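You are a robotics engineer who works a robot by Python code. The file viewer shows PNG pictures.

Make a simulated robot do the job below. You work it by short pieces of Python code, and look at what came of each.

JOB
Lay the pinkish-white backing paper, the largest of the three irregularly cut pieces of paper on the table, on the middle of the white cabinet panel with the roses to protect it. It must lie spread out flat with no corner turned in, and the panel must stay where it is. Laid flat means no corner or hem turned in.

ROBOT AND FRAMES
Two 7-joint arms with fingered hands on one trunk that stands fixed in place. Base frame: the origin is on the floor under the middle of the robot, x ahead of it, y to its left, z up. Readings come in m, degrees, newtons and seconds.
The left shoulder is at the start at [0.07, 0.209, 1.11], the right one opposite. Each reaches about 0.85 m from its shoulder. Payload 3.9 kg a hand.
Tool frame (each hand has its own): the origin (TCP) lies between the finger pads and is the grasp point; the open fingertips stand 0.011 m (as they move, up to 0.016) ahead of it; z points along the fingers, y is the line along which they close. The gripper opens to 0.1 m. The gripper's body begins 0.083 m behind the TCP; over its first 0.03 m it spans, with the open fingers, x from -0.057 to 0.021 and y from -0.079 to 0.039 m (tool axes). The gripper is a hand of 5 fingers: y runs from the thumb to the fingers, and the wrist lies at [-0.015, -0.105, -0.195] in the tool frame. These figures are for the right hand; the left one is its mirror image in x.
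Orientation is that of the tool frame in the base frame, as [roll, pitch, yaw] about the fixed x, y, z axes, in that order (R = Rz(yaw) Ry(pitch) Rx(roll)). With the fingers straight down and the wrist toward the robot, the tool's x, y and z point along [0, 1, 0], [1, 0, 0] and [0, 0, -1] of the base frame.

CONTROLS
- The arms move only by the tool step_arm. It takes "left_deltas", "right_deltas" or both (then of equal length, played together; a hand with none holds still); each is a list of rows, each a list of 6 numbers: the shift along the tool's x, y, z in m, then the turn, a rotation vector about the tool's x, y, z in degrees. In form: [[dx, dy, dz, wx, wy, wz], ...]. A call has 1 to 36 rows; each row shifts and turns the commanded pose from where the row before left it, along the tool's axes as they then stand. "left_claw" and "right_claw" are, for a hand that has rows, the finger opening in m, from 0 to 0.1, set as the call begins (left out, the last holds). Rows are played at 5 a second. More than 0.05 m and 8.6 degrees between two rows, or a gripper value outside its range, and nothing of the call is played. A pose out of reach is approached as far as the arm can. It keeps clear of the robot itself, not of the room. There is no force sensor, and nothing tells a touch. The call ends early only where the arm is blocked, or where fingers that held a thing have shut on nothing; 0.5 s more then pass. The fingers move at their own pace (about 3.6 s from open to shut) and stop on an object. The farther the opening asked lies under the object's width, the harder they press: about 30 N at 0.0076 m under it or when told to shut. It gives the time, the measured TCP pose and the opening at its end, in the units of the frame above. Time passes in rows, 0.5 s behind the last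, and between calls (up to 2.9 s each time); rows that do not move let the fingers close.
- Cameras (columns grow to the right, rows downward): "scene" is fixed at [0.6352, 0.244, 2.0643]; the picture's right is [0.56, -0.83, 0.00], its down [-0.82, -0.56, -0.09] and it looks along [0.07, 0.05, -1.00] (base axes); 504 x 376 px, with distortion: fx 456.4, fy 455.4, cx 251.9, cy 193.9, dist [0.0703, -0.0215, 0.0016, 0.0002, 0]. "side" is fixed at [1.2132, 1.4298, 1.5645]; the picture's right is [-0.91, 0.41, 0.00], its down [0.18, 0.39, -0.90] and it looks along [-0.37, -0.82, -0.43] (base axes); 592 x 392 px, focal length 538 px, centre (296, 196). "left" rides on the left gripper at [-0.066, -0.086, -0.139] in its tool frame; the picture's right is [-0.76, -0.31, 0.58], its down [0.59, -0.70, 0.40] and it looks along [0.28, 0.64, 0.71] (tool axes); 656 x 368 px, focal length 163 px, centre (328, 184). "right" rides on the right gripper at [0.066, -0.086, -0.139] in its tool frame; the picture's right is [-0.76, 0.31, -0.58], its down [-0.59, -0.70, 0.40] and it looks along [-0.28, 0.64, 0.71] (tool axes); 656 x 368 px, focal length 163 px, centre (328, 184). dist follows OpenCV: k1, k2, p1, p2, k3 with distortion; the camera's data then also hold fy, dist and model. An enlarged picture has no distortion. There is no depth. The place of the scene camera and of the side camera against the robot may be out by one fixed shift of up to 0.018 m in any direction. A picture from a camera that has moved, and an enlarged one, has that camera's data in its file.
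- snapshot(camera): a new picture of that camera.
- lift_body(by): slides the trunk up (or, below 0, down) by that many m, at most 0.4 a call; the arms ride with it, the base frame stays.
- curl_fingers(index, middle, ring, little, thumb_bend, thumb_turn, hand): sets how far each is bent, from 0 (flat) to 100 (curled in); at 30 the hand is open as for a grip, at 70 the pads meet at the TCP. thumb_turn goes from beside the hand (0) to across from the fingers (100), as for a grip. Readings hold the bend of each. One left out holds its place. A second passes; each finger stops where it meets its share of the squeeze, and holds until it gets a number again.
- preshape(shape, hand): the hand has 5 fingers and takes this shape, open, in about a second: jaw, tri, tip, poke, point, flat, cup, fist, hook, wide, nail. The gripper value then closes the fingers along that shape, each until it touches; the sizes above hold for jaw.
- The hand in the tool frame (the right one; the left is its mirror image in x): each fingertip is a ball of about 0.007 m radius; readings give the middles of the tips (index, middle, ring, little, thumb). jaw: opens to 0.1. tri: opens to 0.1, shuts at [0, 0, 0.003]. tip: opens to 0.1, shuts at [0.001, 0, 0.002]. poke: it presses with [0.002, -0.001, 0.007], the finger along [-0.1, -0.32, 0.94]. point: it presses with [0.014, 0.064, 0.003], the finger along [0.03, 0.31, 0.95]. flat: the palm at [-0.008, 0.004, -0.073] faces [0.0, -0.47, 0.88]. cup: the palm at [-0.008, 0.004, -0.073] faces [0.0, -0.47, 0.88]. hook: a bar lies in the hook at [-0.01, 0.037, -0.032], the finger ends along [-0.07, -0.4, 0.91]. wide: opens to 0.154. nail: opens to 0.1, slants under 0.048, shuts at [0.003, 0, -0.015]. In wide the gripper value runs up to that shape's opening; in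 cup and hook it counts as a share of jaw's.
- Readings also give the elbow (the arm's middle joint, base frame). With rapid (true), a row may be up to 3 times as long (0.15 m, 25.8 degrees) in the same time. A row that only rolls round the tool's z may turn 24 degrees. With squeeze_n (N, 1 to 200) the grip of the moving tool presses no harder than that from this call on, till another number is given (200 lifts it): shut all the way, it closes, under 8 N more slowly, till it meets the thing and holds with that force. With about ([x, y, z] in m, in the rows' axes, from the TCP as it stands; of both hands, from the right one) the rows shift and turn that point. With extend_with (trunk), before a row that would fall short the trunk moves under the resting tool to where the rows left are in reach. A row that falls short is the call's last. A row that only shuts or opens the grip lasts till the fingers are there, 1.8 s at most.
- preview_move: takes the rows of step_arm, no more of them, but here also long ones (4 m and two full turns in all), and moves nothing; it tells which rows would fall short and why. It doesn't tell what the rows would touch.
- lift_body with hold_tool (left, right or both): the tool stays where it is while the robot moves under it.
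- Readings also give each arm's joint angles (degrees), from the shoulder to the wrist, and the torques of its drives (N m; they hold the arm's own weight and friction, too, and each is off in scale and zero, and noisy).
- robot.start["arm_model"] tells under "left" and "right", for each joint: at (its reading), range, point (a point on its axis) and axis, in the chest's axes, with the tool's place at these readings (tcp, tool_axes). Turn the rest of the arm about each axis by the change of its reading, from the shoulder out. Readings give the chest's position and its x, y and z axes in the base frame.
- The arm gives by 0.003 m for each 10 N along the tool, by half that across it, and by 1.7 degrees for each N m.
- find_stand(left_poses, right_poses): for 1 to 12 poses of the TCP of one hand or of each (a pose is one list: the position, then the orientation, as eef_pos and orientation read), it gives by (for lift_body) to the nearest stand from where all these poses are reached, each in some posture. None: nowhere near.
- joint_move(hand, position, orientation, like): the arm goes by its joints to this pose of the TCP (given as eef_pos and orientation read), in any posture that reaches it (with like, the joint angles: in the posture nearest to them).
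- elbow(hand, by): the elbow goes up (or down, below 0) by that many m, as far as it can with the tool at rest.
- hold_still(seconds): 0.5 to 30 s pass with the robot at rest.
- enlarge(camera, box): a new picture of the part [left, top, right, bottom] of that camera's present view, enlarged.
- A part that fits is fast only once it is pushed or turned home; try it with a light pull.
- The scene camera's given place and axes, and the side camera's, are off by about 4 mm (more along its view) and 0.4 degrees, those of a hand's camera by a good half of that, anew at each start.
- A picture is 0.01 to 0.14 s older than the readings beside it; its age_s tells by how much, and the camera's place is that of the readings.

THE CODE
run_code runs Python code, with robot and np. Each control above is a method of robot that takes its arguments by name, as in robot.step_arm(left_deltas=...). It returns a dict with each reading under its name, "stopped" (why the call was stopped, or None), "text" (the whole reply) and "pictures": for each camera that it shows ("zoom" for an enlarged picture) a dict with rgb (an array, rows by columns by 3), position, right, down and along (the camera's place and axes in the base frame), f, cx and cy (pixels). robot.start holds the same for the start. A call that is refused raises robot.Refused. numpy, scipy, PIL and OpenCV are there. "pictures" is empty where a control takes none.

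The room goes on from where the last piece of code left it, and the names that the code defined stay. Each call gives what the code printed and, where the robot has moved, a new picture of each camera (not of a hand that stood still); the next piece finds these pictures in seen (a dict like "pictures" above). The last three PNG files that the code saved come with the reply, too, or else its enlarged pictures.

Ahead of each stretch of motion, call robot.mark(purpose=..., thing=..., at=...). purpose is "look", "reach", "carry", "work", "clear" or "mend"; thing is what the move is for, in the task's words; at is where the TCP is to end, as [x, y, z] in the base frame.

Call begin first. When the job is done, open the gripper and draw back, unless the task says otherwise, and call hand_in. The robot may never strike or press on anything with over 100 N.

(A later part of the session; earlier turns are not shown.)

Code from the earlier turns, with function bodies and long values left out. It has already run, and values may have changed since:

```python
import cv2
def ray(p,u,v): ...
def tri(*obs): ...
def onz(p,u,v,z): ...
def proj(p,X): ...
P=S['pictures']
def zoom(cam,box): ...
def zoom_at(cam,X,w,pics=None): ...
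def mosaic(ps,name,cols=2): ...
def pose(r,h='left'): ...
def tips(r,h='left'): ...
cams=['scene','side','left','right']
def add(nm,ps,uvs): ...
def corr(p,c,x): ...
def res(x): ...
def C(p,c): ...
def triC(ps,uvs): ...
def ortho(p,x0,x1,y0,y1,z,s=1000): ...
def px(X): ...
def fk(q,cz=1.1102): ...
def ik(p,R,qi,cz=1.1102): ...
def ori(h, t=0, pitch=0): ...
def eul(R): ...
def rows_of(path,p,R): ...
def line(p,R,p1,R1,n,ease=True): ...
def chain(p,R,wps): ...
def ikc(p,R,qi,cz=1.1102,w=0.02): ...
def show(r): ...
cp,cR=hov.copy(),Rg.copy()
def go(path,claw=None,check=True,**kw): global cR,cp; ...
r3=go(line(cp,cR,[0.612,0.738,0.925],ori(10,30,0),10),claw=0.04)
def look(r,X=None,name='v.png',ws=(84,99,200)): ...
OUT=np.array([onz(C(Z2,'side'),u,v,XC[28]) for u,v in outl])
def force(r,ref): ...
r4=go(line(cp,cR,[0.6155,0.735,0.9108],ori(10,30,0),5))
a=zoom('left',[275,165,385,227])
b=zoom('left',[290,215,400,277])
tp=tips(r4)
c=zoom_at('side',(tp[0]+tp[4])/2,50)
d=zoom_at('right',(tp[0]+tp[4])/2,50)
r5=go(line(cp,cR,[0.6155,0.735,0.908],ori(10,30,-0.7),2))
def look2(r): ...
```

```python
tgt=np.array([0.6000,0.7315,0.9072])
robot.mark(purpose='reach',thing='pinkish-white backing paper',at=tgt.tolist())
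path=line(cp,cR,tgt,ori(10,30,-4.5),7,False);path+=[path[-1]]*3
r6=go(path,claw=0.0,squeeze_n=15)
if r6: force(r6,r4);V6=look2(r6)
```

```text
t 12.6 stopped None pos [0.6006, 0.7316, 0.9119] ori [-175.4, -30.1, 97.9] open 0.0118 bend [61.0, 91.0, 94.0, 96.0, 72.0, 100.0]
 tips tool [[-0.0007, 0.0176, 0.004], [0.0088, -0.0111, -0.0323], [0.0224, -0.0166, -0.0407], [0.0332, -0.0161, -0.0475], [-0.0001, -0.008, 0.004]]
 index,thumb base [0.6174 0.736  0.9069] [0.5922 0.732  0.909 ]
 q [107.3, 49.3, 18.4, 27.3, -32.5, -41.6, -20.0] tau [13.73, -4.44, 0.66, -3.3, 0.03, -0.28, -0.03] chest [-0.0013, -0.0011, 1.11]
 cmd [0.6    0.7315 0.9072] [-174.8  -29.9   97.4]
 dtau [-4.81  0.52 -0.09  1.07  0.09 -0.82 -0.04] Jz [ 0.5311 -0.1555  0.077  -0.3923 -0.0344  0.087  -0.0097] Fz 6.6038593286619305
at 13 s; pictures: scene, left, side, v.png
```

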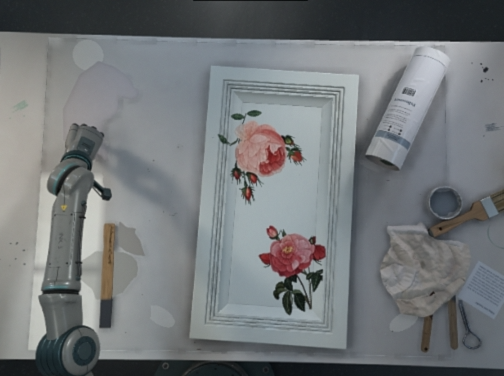

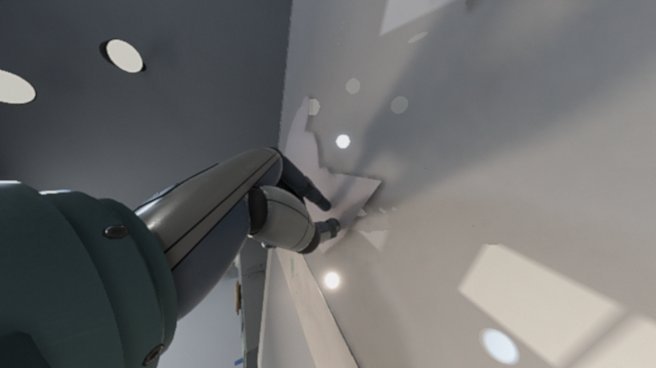

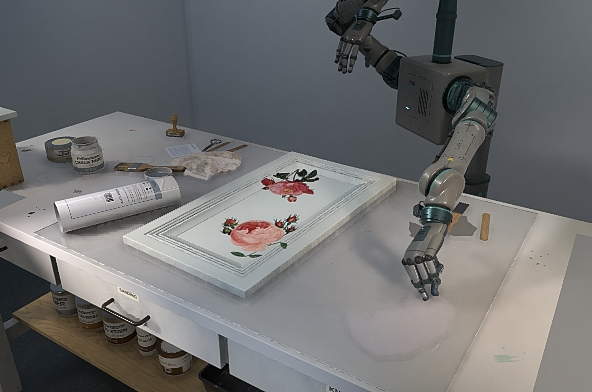

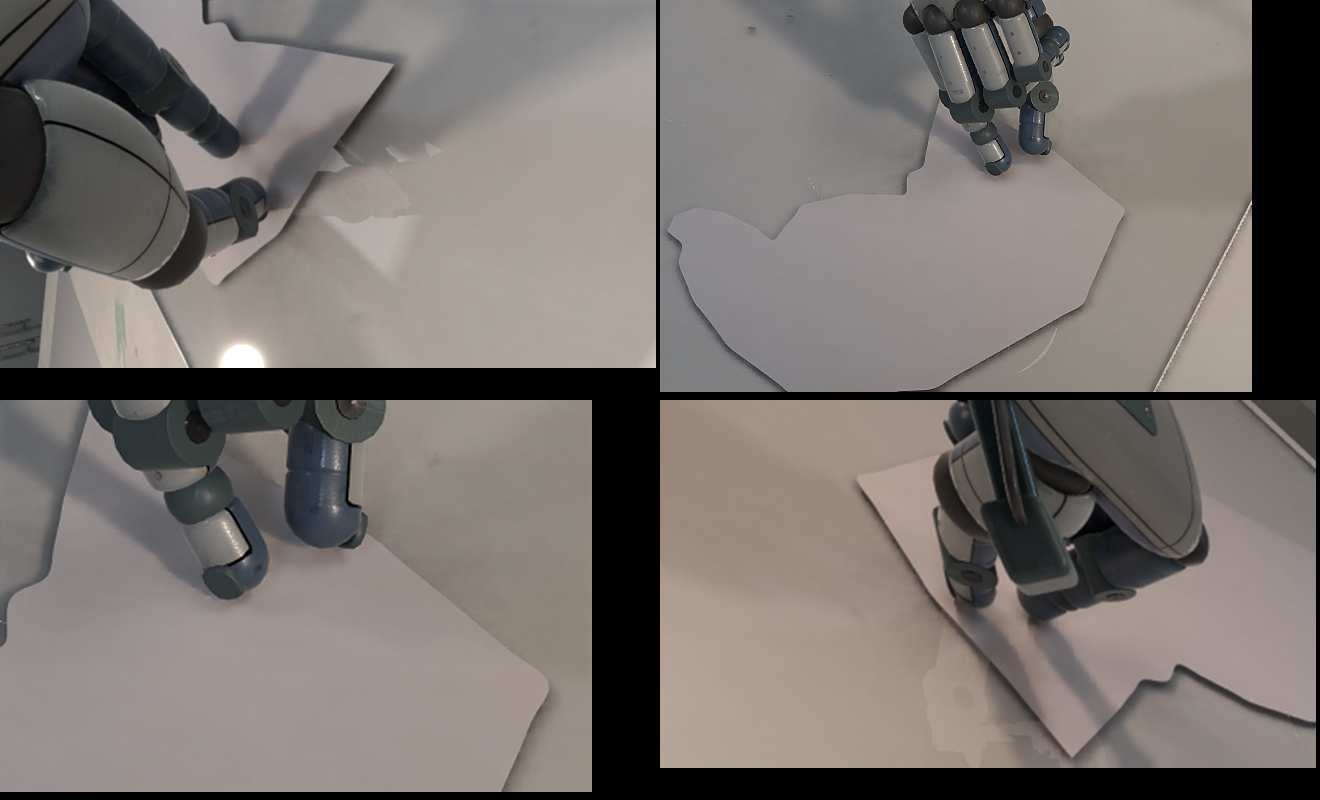

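```python
Z2b=zoom('side',[320,260,480,380]);Rab=zoom_at('right',[0.66,0.76,0.904],110)
def ov(p,c,pts=None):
    q=dict(p);im=p['rgb'].copy()
    for X in (OUT if pts is None else pts):
        u,v=proj(C(p,c),X);cv2.circle(im,(int(round(u)),int(round(v))),2,(255,0,0),-1)
    q['rgb']=im;return q
Lz=zoom('left',[285,180,395,242])
mosaic([ov(Z2b,'side'),ov(Rab,'right'),Lz,ov(V6[0],'left')],'v.png')
print(r6['text'])
```

```text
t: 12.6
left_eef_pos: [0.6006, 0.7316, 0.9119]
left_orientation: [-175.4, -30.1, 97.9]
left_opening: 0.0118
left_shape: tip
left_bend: [61.0, 91.0, 94.0, 96.0, 72.0, 100.0]
left_fingertips: [[-0.0007, 0.0176, 0.004], [0.0088, -0.0111, -0.0323], [0.0224, -0.0166, -0.0407], [0.0332, -0.0161, -0.0475], [-0.0001, -0.008, 0.004]]
left_joint angles: [107.3, 49.3, 18.4, 27.3, -32.5, -41.6, -20.0]
left_joint torques: [13.73, -4.44, 0.66, -3.3, 0.03, -0.28, -0.03]
left_elbow: [0.2622, 0.4211, 1.1398]
right_eef_pos: [0.366, -0.0008, 1.1969]
right_orientation: [179.9, -0.1, 118.4]
right_opening: 0.1
right_shape: jaw
right_bend: [30.0, 30.0, 30.0, 30.0, 30.0, 98.0]
right_fingertips: [[0.0063, 0.056, 0.0006], [-0.0099, 0.0574, 0.0042], [-0.0286, 0.0564, -0.0002], [-0.0432, 0.0534, -0.0209], [0.0005, -0.0578, 0.0033]]
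right_joint angles: [137.8, 41.9, 95.7, 116.5, 79.9, 99.1, -157.3]
right_joint torques: [9.29, 0.03, 5.31, -5.16, -0.63, -0.52, 0.06]
right_elbow: [0.2254, -0.3778, 1.2861]
left joints allow a turn about the tool's z of: [0.0, -70.0]
trunk travel left (down, up): [-0.752, 0.088]
chest position: [-0.0013, -0.0011, 1.11]
chest axes: [[1.0, 0.0, 0.0007], [0.0, 1.0, 0.001], [-0.0007, -0.001, 1.0]]
at 13 s; pictures: v.png
```

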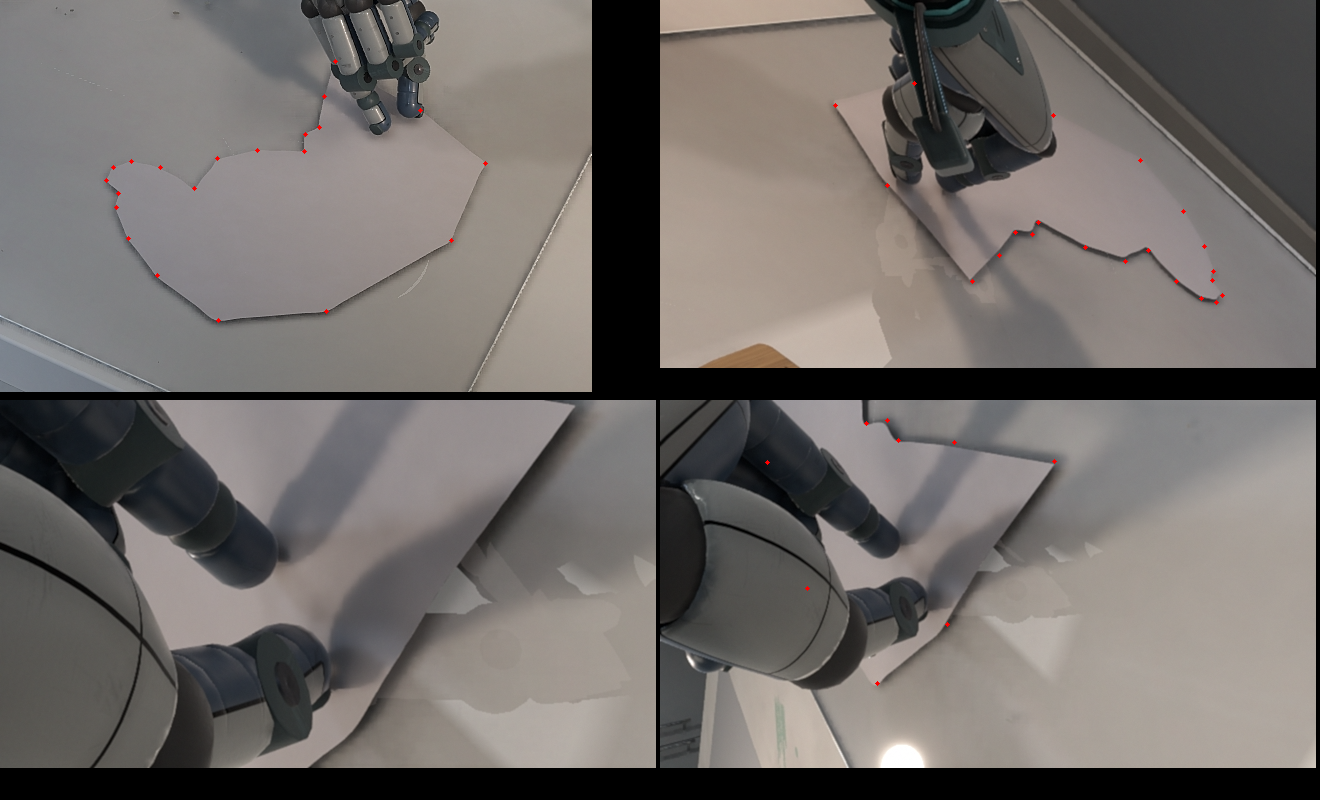

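```python
p6,R6=pose(r6)
def T(X): return R6.T@(X-p6)
sc=C(V6[2],'side');lc=C(Lz,'left')
for nm,a,b in [('itip',(238,165),(245,155)),('idip',(198,90),(212,125)),('ipip',(160,25),(152,68)),('ttip',(320,115),(290,265))]:
    X,e=tri((sc,*a),(lc,*b));print(nm,X,T(X),e)
tp=tips(r6)
c1=zoom_at('side',tp[0],24);c2=zoom_at('side',tp[4],24);d1=zoom_at('right',(tp[0]+tp[4])/2,24);l1=zoom('left',[305,192,360,222])
mosaic([c1,c2,d1,l1],'v.png')
# right hand (jaw, open) as a model of the fingertips
tr=tips(r6,'right')
e1=zoom_at('side',tr[0],40);e2=zoom_at('side',tr[4],40);e3=zoom_at('right',tr[0],70);e4=zoom_at('right',tr[4],80)
mosaic([e1,e2,e3,e4],'w.png')
```

```text
itip [0.6164 0.7371 0.9087] [0.0012 0.0167 0.0031] [0.0005324448498251747, 0.0005324448498253292]
idip [0.6181 0.7255 0.9203] [-0.0031  0.0156 -0.0128] [0.0015279290231996132, 0.0015279290231996411]
ipip [0.6247 0.7179 0.9333] [-0.0039  0.0197 -0.0286] [0.0007303038922285502, 0.0007303038922284931]
ttip [0.5919 0.7317 0.9104] [ 0.0003 -0.0084  0.0026] [0.0005809492967802828, 0.0005809492967800751]
at 13 s; pictures: v.png, w.png
```

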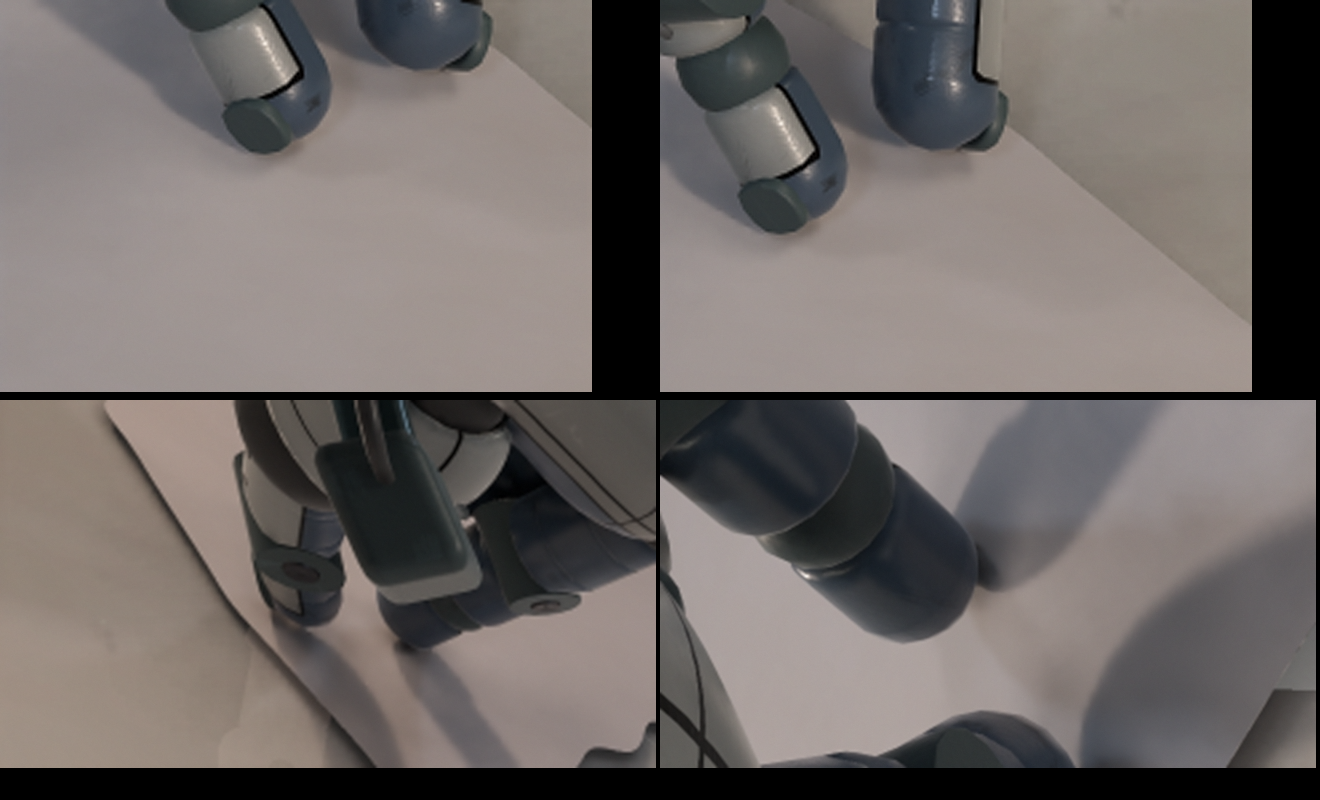

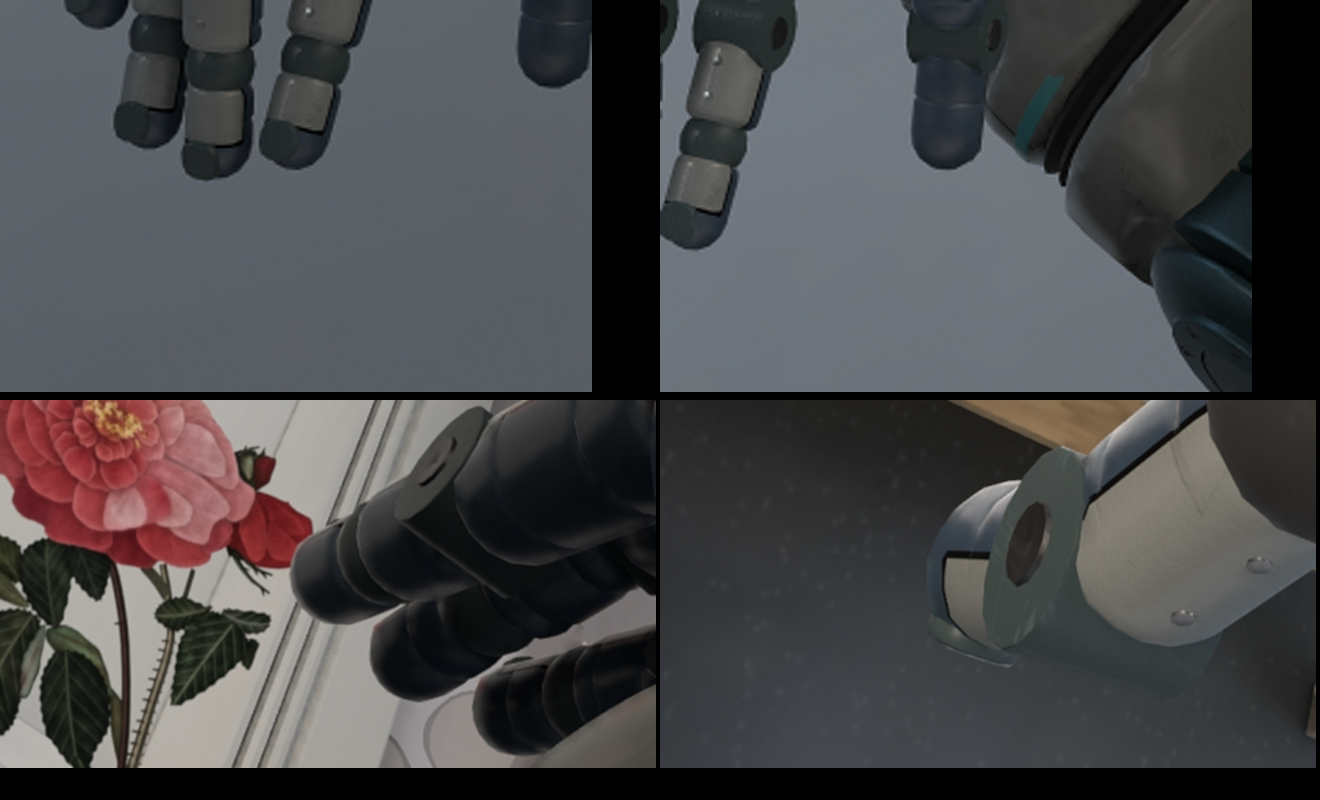

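```python
tgt=np.array([0.603,0.7335,0.9072])
robot.mark(purpose='mend',thing='pinkish-white backing paper',at=tgt.tolist())
path=[(np.array([0.600,0.7315,0.917]),ori(10,30,-3))]
path+=line(*path[-1],[0.603,0.7335,0.917],ori(10,30,2),7)
path+=line(*path[-1],tgt,ori(10,30,2),4)
r7=go(path,claw=0.056,squeeze_n=40)
if r7: force(r7,r3);V7=look2(r7)
```

```text
t 15.5 stopped None pos [0.6033, 0.7314, 0.9125] ori [177.8, -30.3, 101.3] open 0.0591 bend [46.0, 91.0, 94.0, 96.0, 47.0, 100.0]
 tips tool [[-0.0003, 0.0352, 0.0039], [0.0081, -0.0117, -0.0315], [0.0224, -0.0166, -0.0407], [0.0332, -0.0161, -0.0475], [0.002, -0.0361, 0.0016]]
 index,thumb base [0.6377 0.7393 0.9102] [0.5674 0.7275 0.9109]
 q [115.9, 51.7, 10.7, 39.2, -39.8, -29.2, -15.6] tau [13.73, -7.25, 1.33, -3.53, 0.12, 0.18, 0.0] chest [-0.0022, -0.0021, 1.1105]
 cmd [0.603  0.7335 0.9072] [177.7 -30.  101.2]
 dtau [-5.6  -1.09  0.1   1.35  0.2  -0.55  0.07] Jz [ 0.5339 -0.2287  0.127  -0.4015 -0.0307  0.1    -0.0085] Fz 6.33780397151955
at 16 s; pictures: scene, left, side, v.png
```

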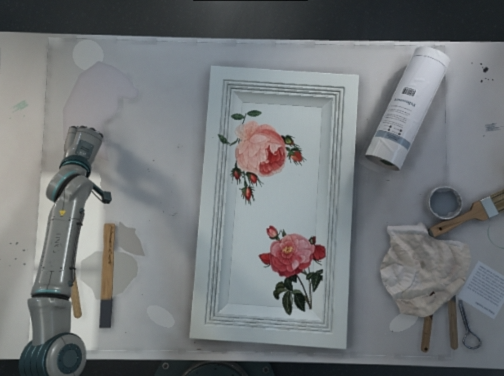

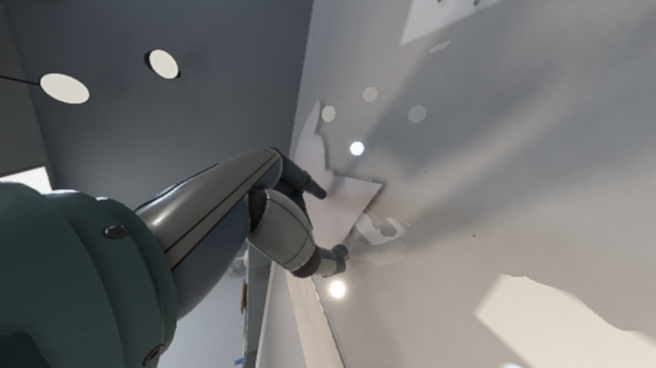

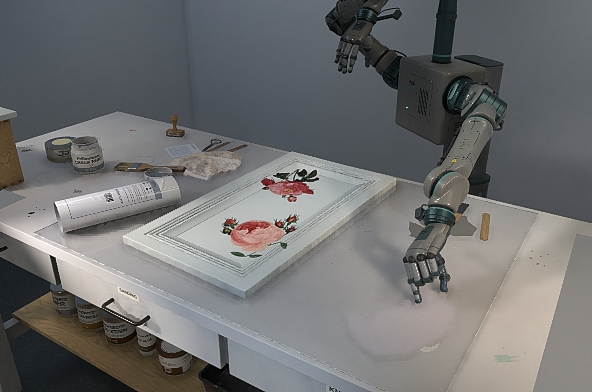

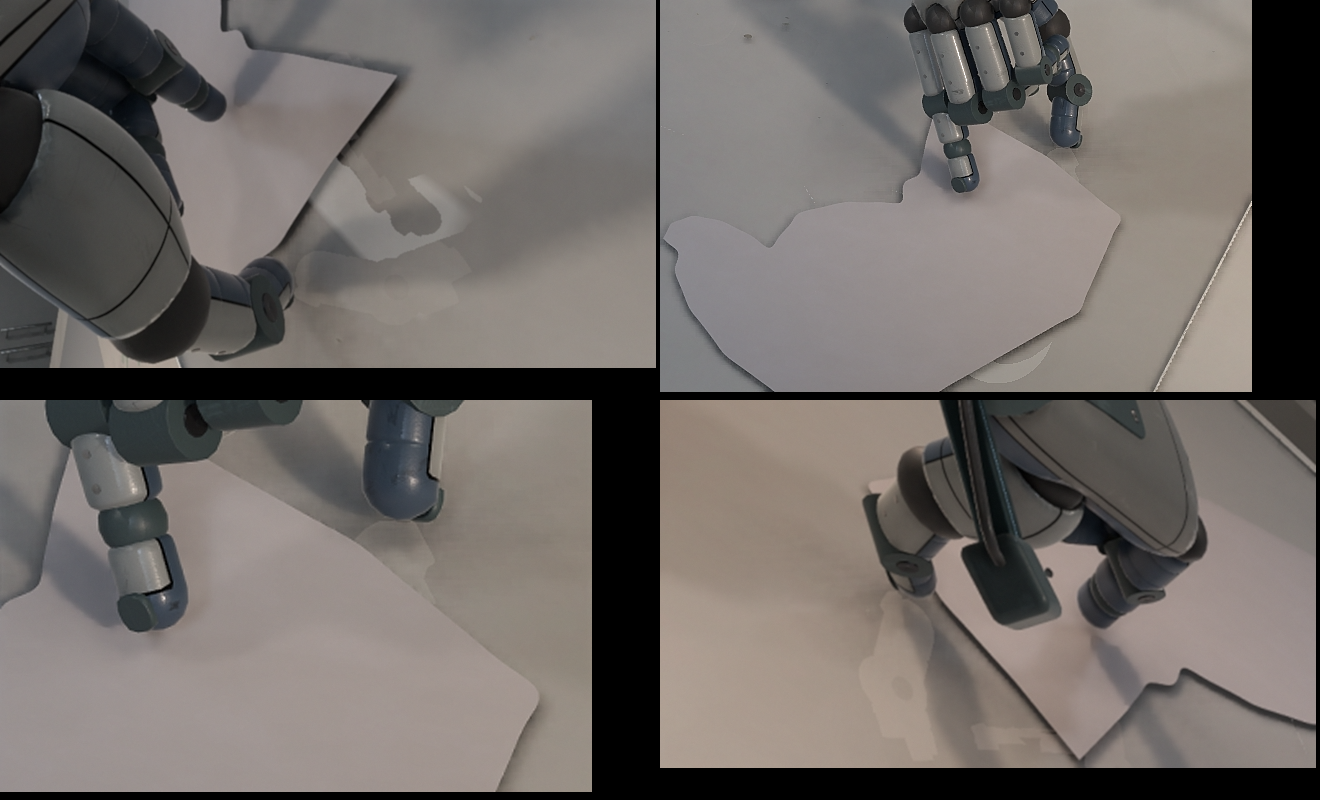

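```python
tgt=np.array([0.603,0.7325,0.9075])
robot.mark(purpose='reach',thing='pinkish-white backing paper',at=tgt.tolist())
path=[(np.array([0.603,0.7330,0.9070]),ori(10,30,-1.5))]
path+=line(*path[-1],tgt,ori(10,30,-3.5),6,False)
r8=go(path,claw=0.028)
def look3(r):
    V=look2(r);mosaic([ov(V[0],'left'),ov(V[1],'side'),ov(V[2],'side'),ov(V[3],'right')],'v.png');return V
if r8: force(r8,r3);V8=look3(r8)
```

```text
t 17.6 stopped stopped in row 6 (left hand): the held thing left the tool; the commanded pose is now the measured one pos [0.6044, 0.7326, 0.9104] ori [-177.3, -30.2, 99.0] open 0.0269 bend [53.0, 91.0, 93.0, 96.0, 59.0, 100.0]
 tips tool [[0.0008, 0.0263, 0.0038], [0.0081, -0.0117, -0.0315], [0.0224, -0.0166, -0.0407], [0.0324, -0.0166, -0.0489], [0.0004, -0.0222, 0.0029]]
 index,thumb base [0.6297 0.7399 0.9065] [0.5822 0.7304 0.909 ]
 q [108.5, 49.7, 17.2, 29.2, -33.7, -38.6, -19.3] tau [17.02, -6.67, 1.45, -4.71, 0.07, 0.43, -0.05] chest [-0.0002, -0.0007, 1.1104]
 cmd [0.603  0.7325 0.9075] [-176.   -29.9   98. ]
 dtau [-2.31 -0.51  0.22  0.17  0.15 -0.3   0.02] Jz [ 0.5344 -0.1663  0.0859 -0.3966 -0.0332  0.0916 -0.0094] Fz 2.524869895258938
at 18 s; pictures: scene, left, side, v.png
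```

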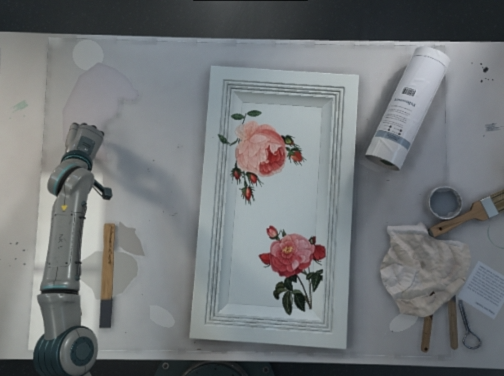

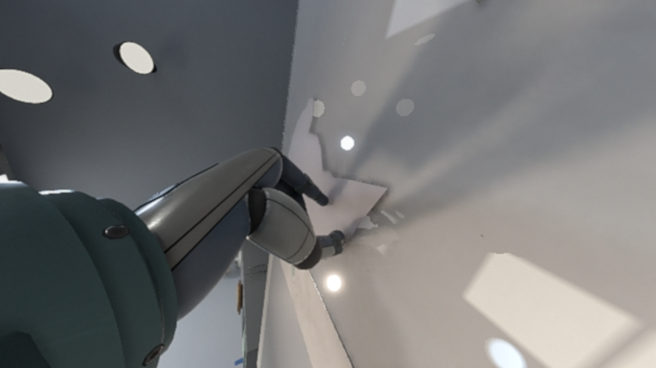

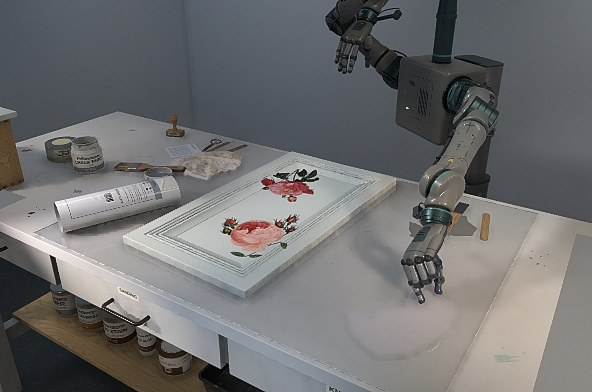

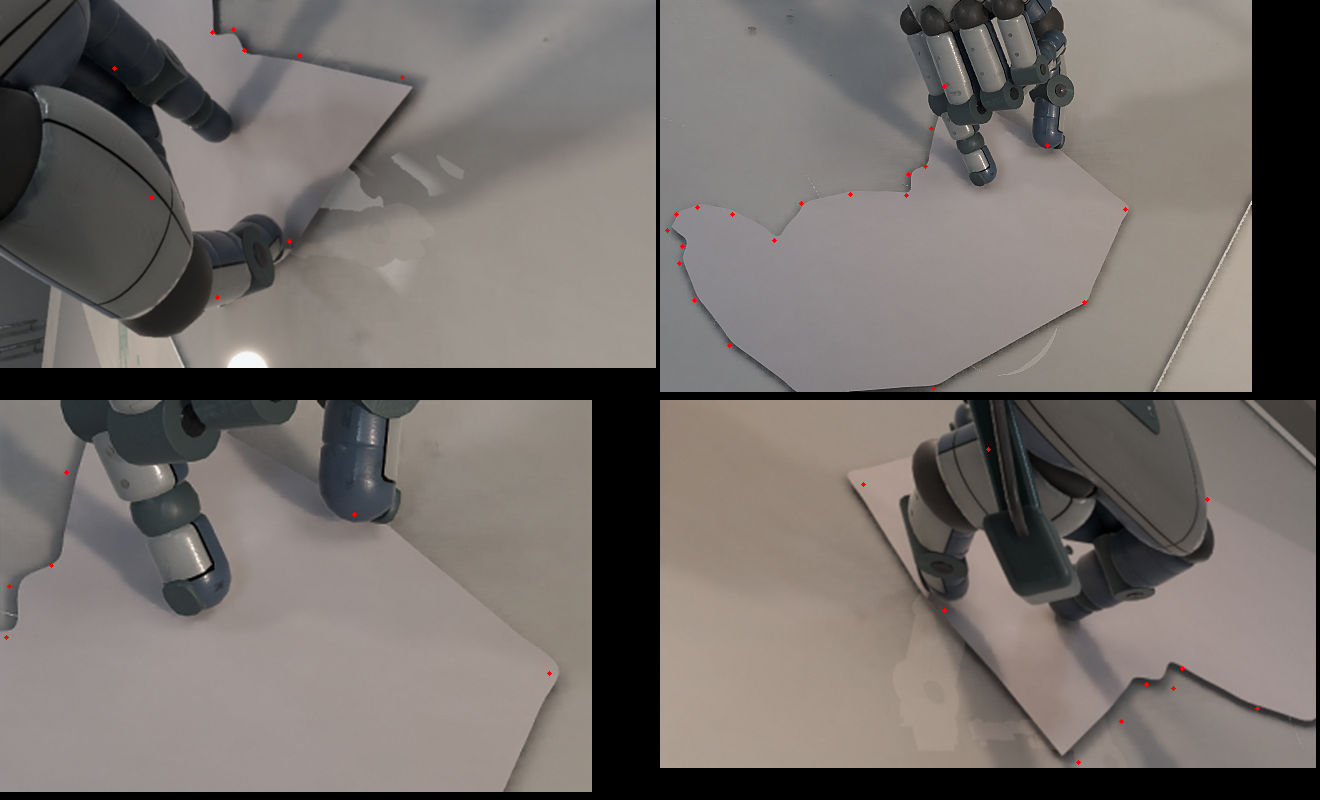

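```python
cp,cR=pose(r8)
tgt=np.array([0.525,0.683,0.9080])
robot.mark(purpose='work',thing='pinkish-white backing paper',at=tgt.tolist())
path=[(np.array([cp[0],cp[1],0.9080]),ori(10,30,-2.5))]
path+=line(*path[-1],tgt,ori(27,30,-2.5),12)
r9=go(path)
def paperviews(r,X,name='v.png',ws=(170,190,330,130)):
    pics=dict(P);pics['left']=robot.snapshot(camera='left')['pictures']['left']
    ps=[zoom_at(c,X,w,pics) for c,w in zip(cams,ws)];mosaic(ps,name);return ps
if r9: force(r9,r3);V9=paperviews(r9,[0.58,0.73,0.902])
```

```text
t 20.5 stopped None pos [0.5255, 0.6834, 0.9111] ori [-177.3, -29.7, 115.3] open 0.0296 bend [58.0, 91.0, 94.0, 96.0, 59.0, 100.0]
 tips tool [[0.0005, 0.0212, 0.0041], [0.0081, -0.0117, -0.0315], [0.0224, -0.0166, -0.0407], [0.0324, -0.0166, -0.0489], [-0.0002, -0.0229, 0.0031]]
 index,thumb base [0.5432 0.695  0.9069] [0.5043 0.6743 0.9092]
 q [137.1, 34.3, -25.2, 72.4, -50.8, -24.0, 27.0] tau [13.08, -10.16, -0.37, -3.3, -0.01, -0.35, -0.04] chest [-0.0005, -0.0011, 1.1104]
 cmd [0.525 0.683 0.908] [-177.1  -30.   115.6]
 dtau [-6.25 -4.   -1.6   1.58  0.07 -1.08  0.03] Jz [ 0.4559 -0.3475 -0.0099 -0.4074 -0.0514  0.0213 -0.0091] Fz 4.246564498422197
at 21 s; pictures: scene, left, side, v.png
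```

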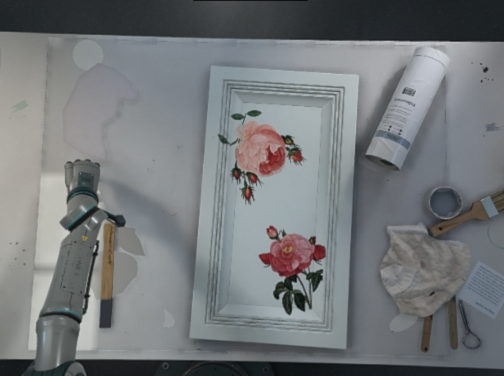

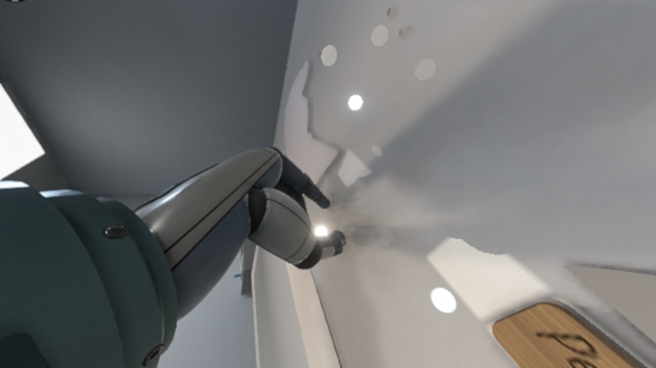

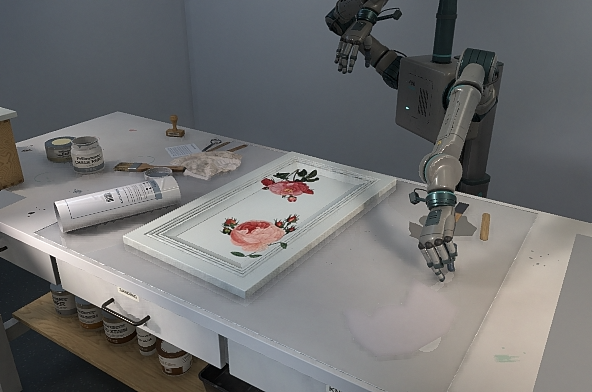

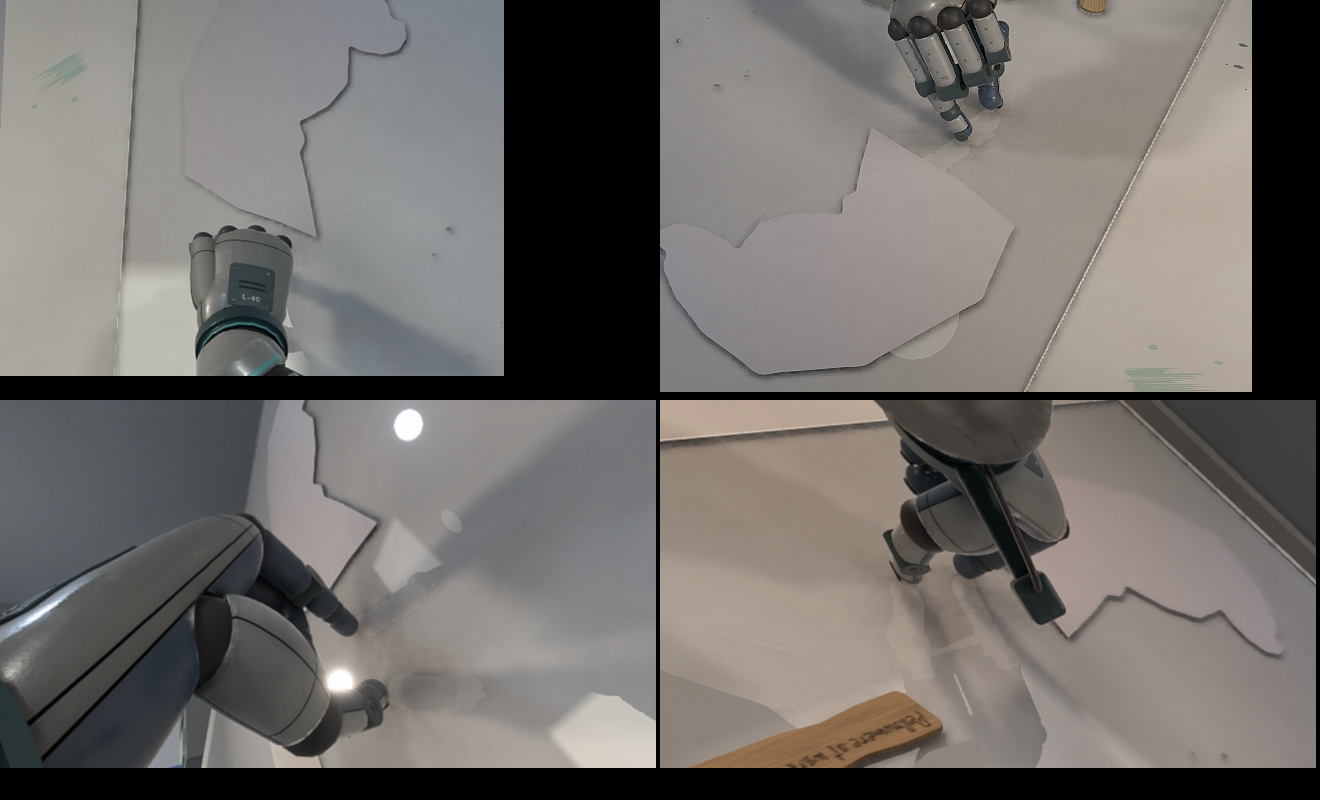

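```python
sc0=C(seen['scene'],'scene')
for uv in [(70,259),(77,317),(104,223),(116,223),(90,253)]: print(uv,onz(sc0,*uv,0.903))
robot.mark(purpose='mend',thing='pinkish-white backing paper',at=[0.549,0.699,0.925])
path=[(cp+[0,0,0.012],ori(27,28,-2.5))]
path+=line(*path[-1],[0.549,0.699,0.925],ori(18,0,-1),6)
r10=go(path)
if r10:
    r11=robot.preshape(shape='wide',hand='left');show(r11)
    tp=tips(r11)
    V11=[zoom_at('side',tp[1],60),zoom_at('side',tp[4],60),zoom_at('right',tp[1],40),zoom_at('right',tp[4],40)]
    mosaic(V11,'v.png')
```

```text
(70, 259) [0.344  0.5944 0.903 ]
(77, 317) [0.2409 0.4959 0.903 ]
(104, 223) [0.4627 0.5781 0.903 ]
(116, 223) [0.4793 0.5533 0.903 ]
(90, 253) [0.3831 0.5625 0.903 ]
t 22.4 stopped None pos [0.5478, 0.7003, 0.9258] ori [-179.1, 0.1, 107.7] open 0.0304 bend [58.0, 91.0, 94.0, 96.0, 58.0, 100.0]
 tips tool [[0.0005, 0.0212, 0.0041], [0.0081, -0.0117, -0.0315], [0.0224, -0.0166, -0.0407], [0.0324, -0.0166, -0.0489], [0.0, -0.0221, 0.0021]]
 index,thumb base [0.5678 0.7072 0.9214] [0.5267 0.6936 0.924 ]
 q [128.0, 64.0, 16.4, 41.5, -20.2, -52.9, -13.2] tau [14.14, -14.02, 3.72, -3.66, 0.32, 0.54, -0.1] chest [-0.0002, -0.0007, 1.1105]
 cmd [0.549 0.699 0.925] [-179.    0.  108.]
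t 23.3 stopped None pos [0.5479, 0.7004, 0.9254] ori [-179.1, 0.1, 107.7] open 0.1524 bend [12.0, 16.0, 14.0, 9.0, 0.0, 100.0]
 tips tool [[-0.005, 0.0803, -0.0193], [0.0113, 0.0784, -0.013], [0.0285, 0.0793, -0.0166], [0.0477, 0.0681, -0.0318], [0.002, -0.0839, -0.013]]
 index,thumb base [0.6262 0.7202 0.9434] [0.4676 0.6769 0.9397]
 q [128.1, 63.9, 16.4, 41.6, -20.3, -52.8, -13.1] tau [15.09, -14.39, 3.43, -3.37, 0.19, 0.73, -0.08] chest [-0.0001, -0.0005, 1.1105]
at 23 s; pictures: scene, left, side, v.png
```

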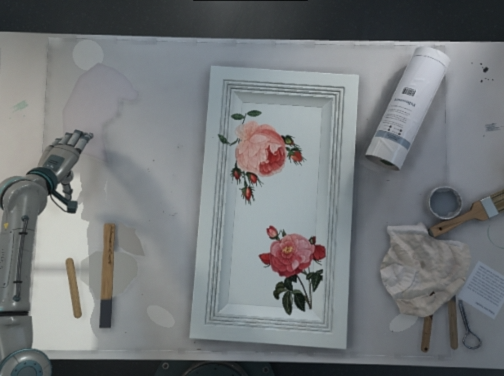

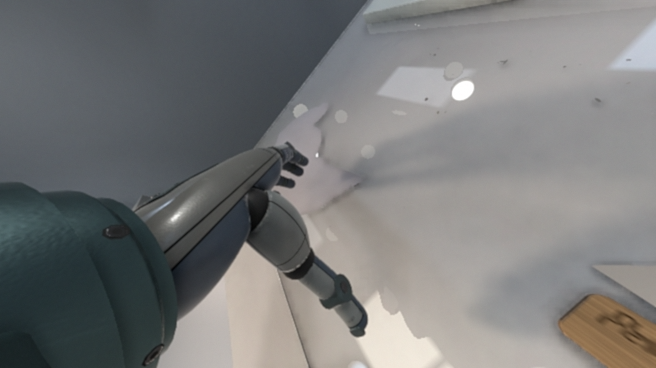

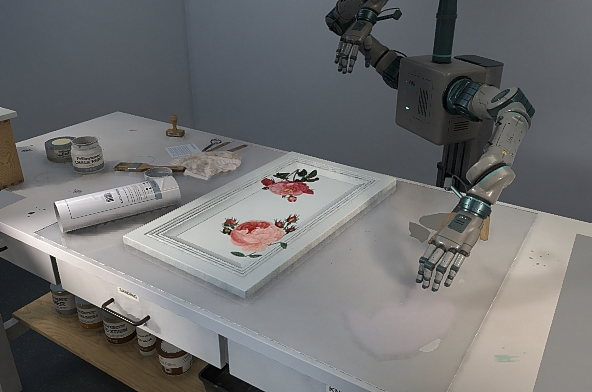

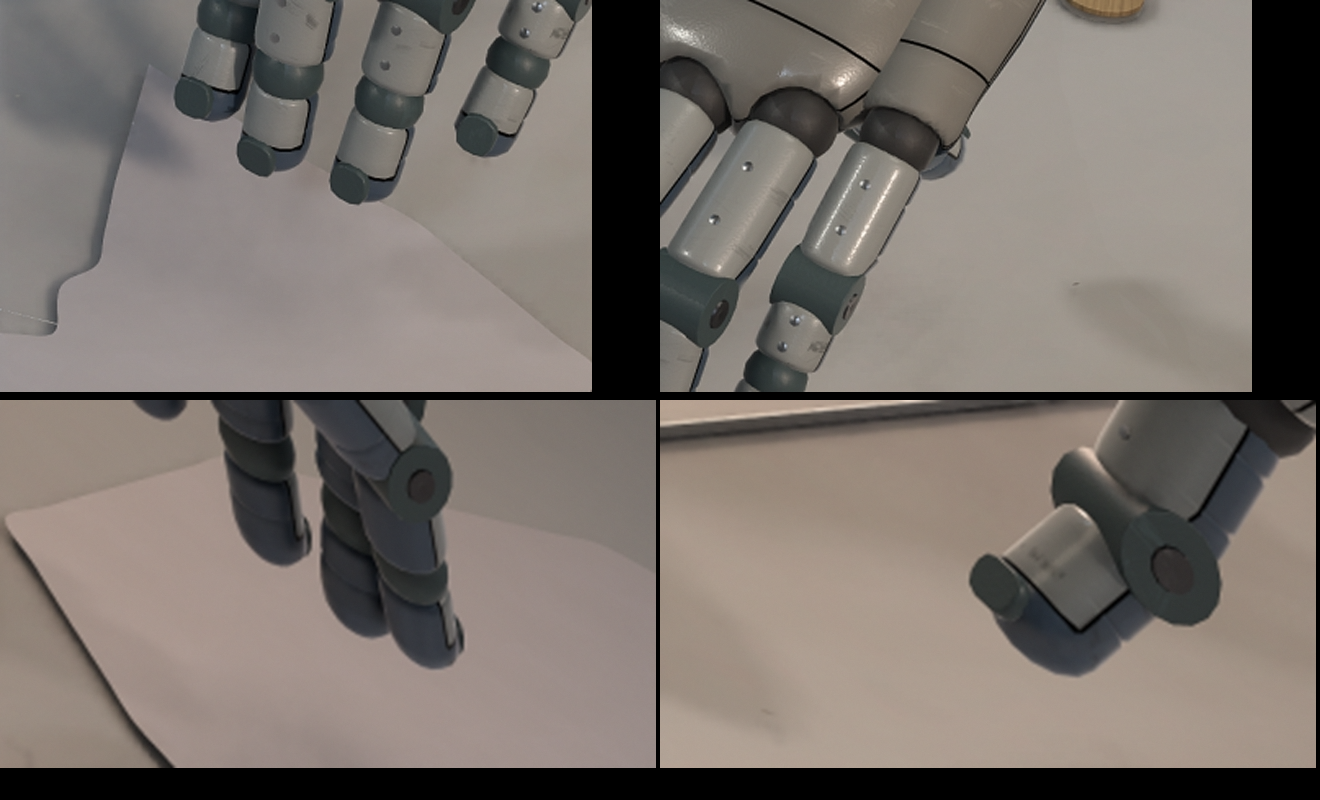

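```python
robot.mark(purpose='work',thing='pinkish-white backing paper',at=[0.474,0.639,0.895])
Rw=ori(18,0,-2.5)
path=line(cp,cR,[0.549,0.699,0.895],Rw,6)
path+=[path[-1]]
path+=line(*path[-1],[0.530,0.684,0.895],Rw,5)
r12=go(path)
if r12:
    print(tips(r12));force(r12,r11);V=paperviews(r12,[0.62,0.74,0.902]);mosaic([ov(p,c) for p,c in zip(V,cams)],'v.png')
```

```text
t 26.1 stopped None pos [0.53, 0.6849, 0.8967] ori [-177.6, -0.2, 107.7] open 0.1531 bend [10.0, 13.0, 10.0, 0.0, 0.0, 100.0]
 tips tool [[-0.006, 0.0834, -0.0195], [0.0112, 0.0845, -0.0158], [0.027, 0.0842, -0.0193], [0.0471, 0.0761, -0.0426], [-0.0002, -0.0849, -0.0142]]
 index,thumb base [0.612  0.7047 0.9127] [0.4498 0.659  0.9144]
 q [137.7, 67.1, 7.6, 52.8, -27.8, -47.1, -9.9] tau [13.11, -16.85, 4.42, -3.44, 0.22, 0.57, -0.06] chest [0.0, -0.0005, 1.1105]
 cmd [0.53  0.684 0.895] [-177.5    0.   108. ]
[[0.612  0.7047 0.9127]
 [0.6077 0.7214 0.909 ]
 [0.6027 0.7364 0.9126]
 [0.5899 0.7533 0.9362]
 [0.4498 0.659  0.9144]]
 dtau [-1.98 -2.46  0.99 -0.07  0.03 -0.16  0.02] Jz [ 0.4599 -0.3518  0.299  -0.2484  0.0374  0.0849  0.0085] Fz -0.5172246200072337
at 26 s; pictures: scene, left, side, v.png
```

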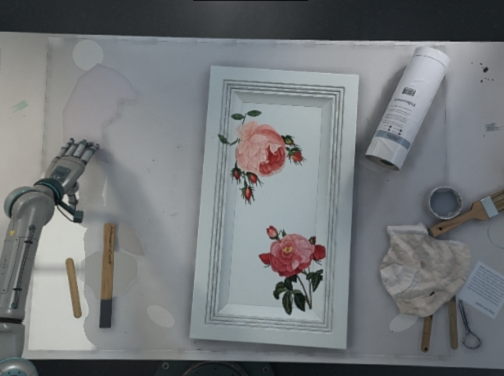

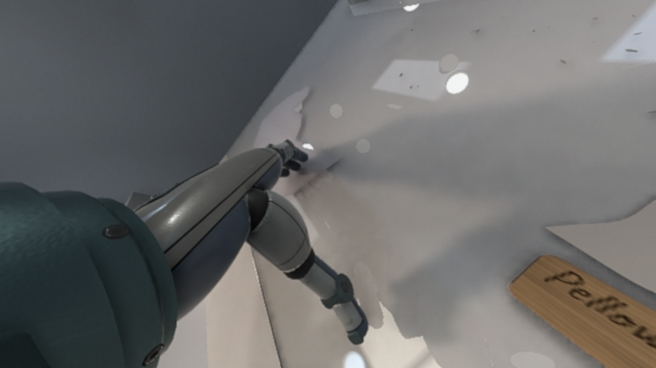

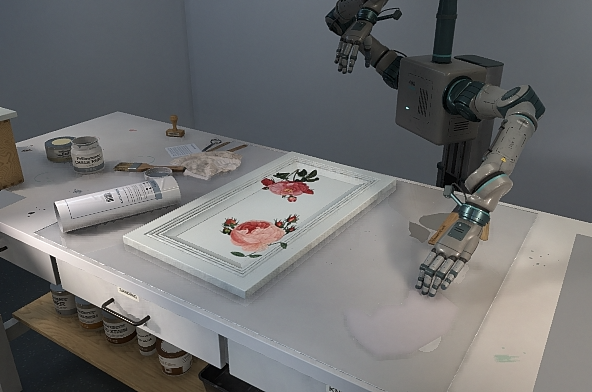

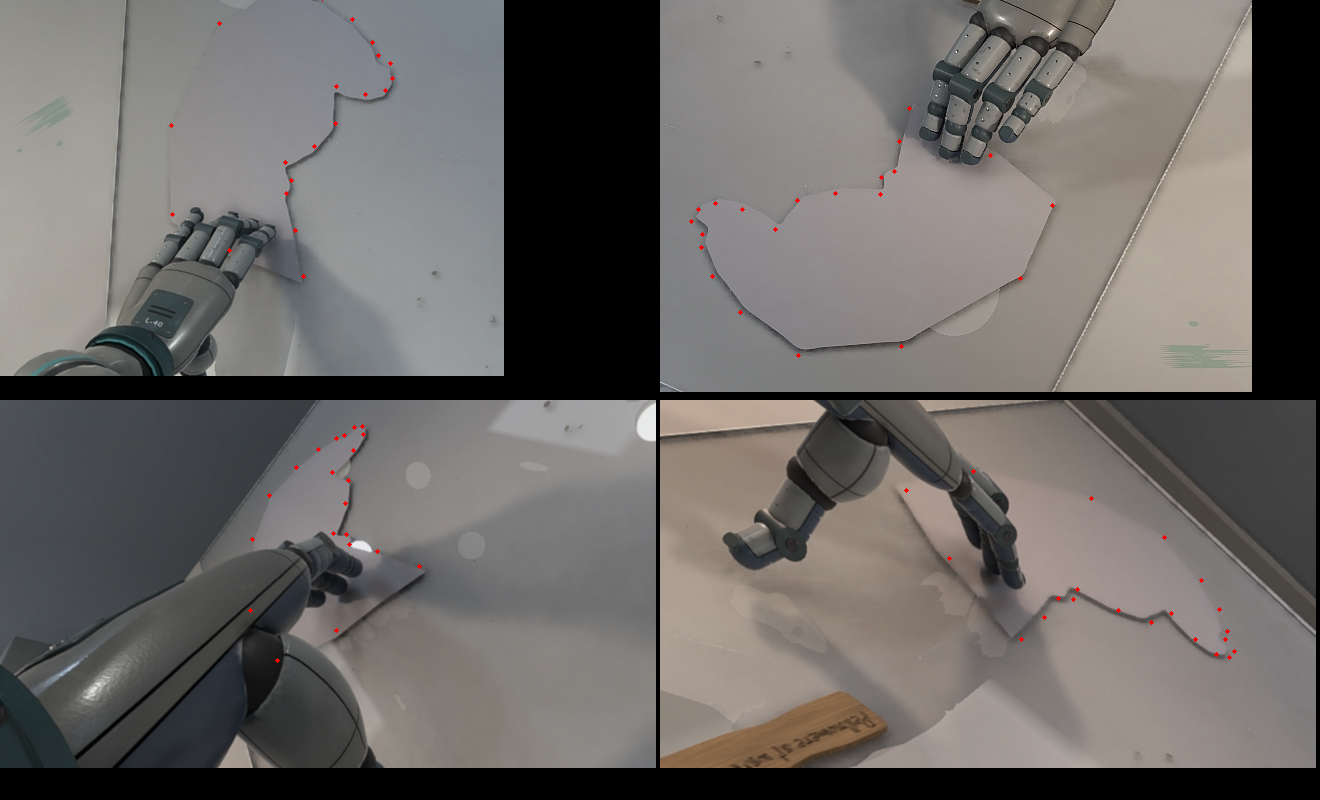

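```python
MID=np.array([0.0112,0.0845,-0.0158])
def by(off,X,R): return (np.array(X)-R@off,R)
robot.mark(purpose='work',thing='pinkish-white backing paper',at=[0.451,0.639,0.892])
Rw=ori(18,0,-3.5)
path=[by(MID,[0.6077,0.7205,0.9028],Rw)]*2
for s in (0.2,0.55,0.85,1): path.append(by(MID,[0.6077-0.015*s,0.7205-0.011*s,0.9028],ori(18-2*s,0,-3.5)))
r13=go(path)
if r13:
    print(tips(r13));force(r13,r12);V=paperviews(r13,[0.62,0.74,0.902]);mosaic([ov(p,c) for p,c in zip(V,cams)],'v.png')
```

```text
t 27.7 stopped None pos [0.5127, 0.6761, 0.8949] ori [-177.1, 0.2, 105.9] open 0.1531 bend [10.0, 13.0, 10.0, 0.0, 0.0, 100.0]
 tips tool [[-0.006, 0.0834, -0.0195], [0.0112, 0.0841, -0.0164], [0.027, 0.0842, -0.0193], [0.0471, 0.0761, -0.0426], [-0.0002, -0.0849, -0.0142]]
 index,thumb base [0.5954 0.6935 0.9102] [0.4319 0.6529 0.9134]
 q [148.2, 70.4, 1.4, 59.1, -33.6, -47.2, -8.5] tau [10.53, -18.47, 3.91, -2.45, 0.06, 0.1, -0.11] chest [-0.0004, -0.0008, 1.1105]
 cmd [0.5138 0.6752 0.8922] [-176.5    0.   106. ]
[[0.5954 0.6935 0.9102]
 [0.5912 0.7101 0.907 ]
 [0.5871 0.7254 0.9098]
 [0.5749 0.7429 0.9334]
 [0.4319 0.6529 0.9134]]
 dtau [-2.58 -1.62 -0.51  0.99 -0.16 -0.47 -0.05] Jz [ 0.4435 -0.3967  0.3352 -0.2161  0.0367  0.0842  0.0086] Fz 1.78718141554953
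at 28 s; pictures: scene, left, side, v.png
```

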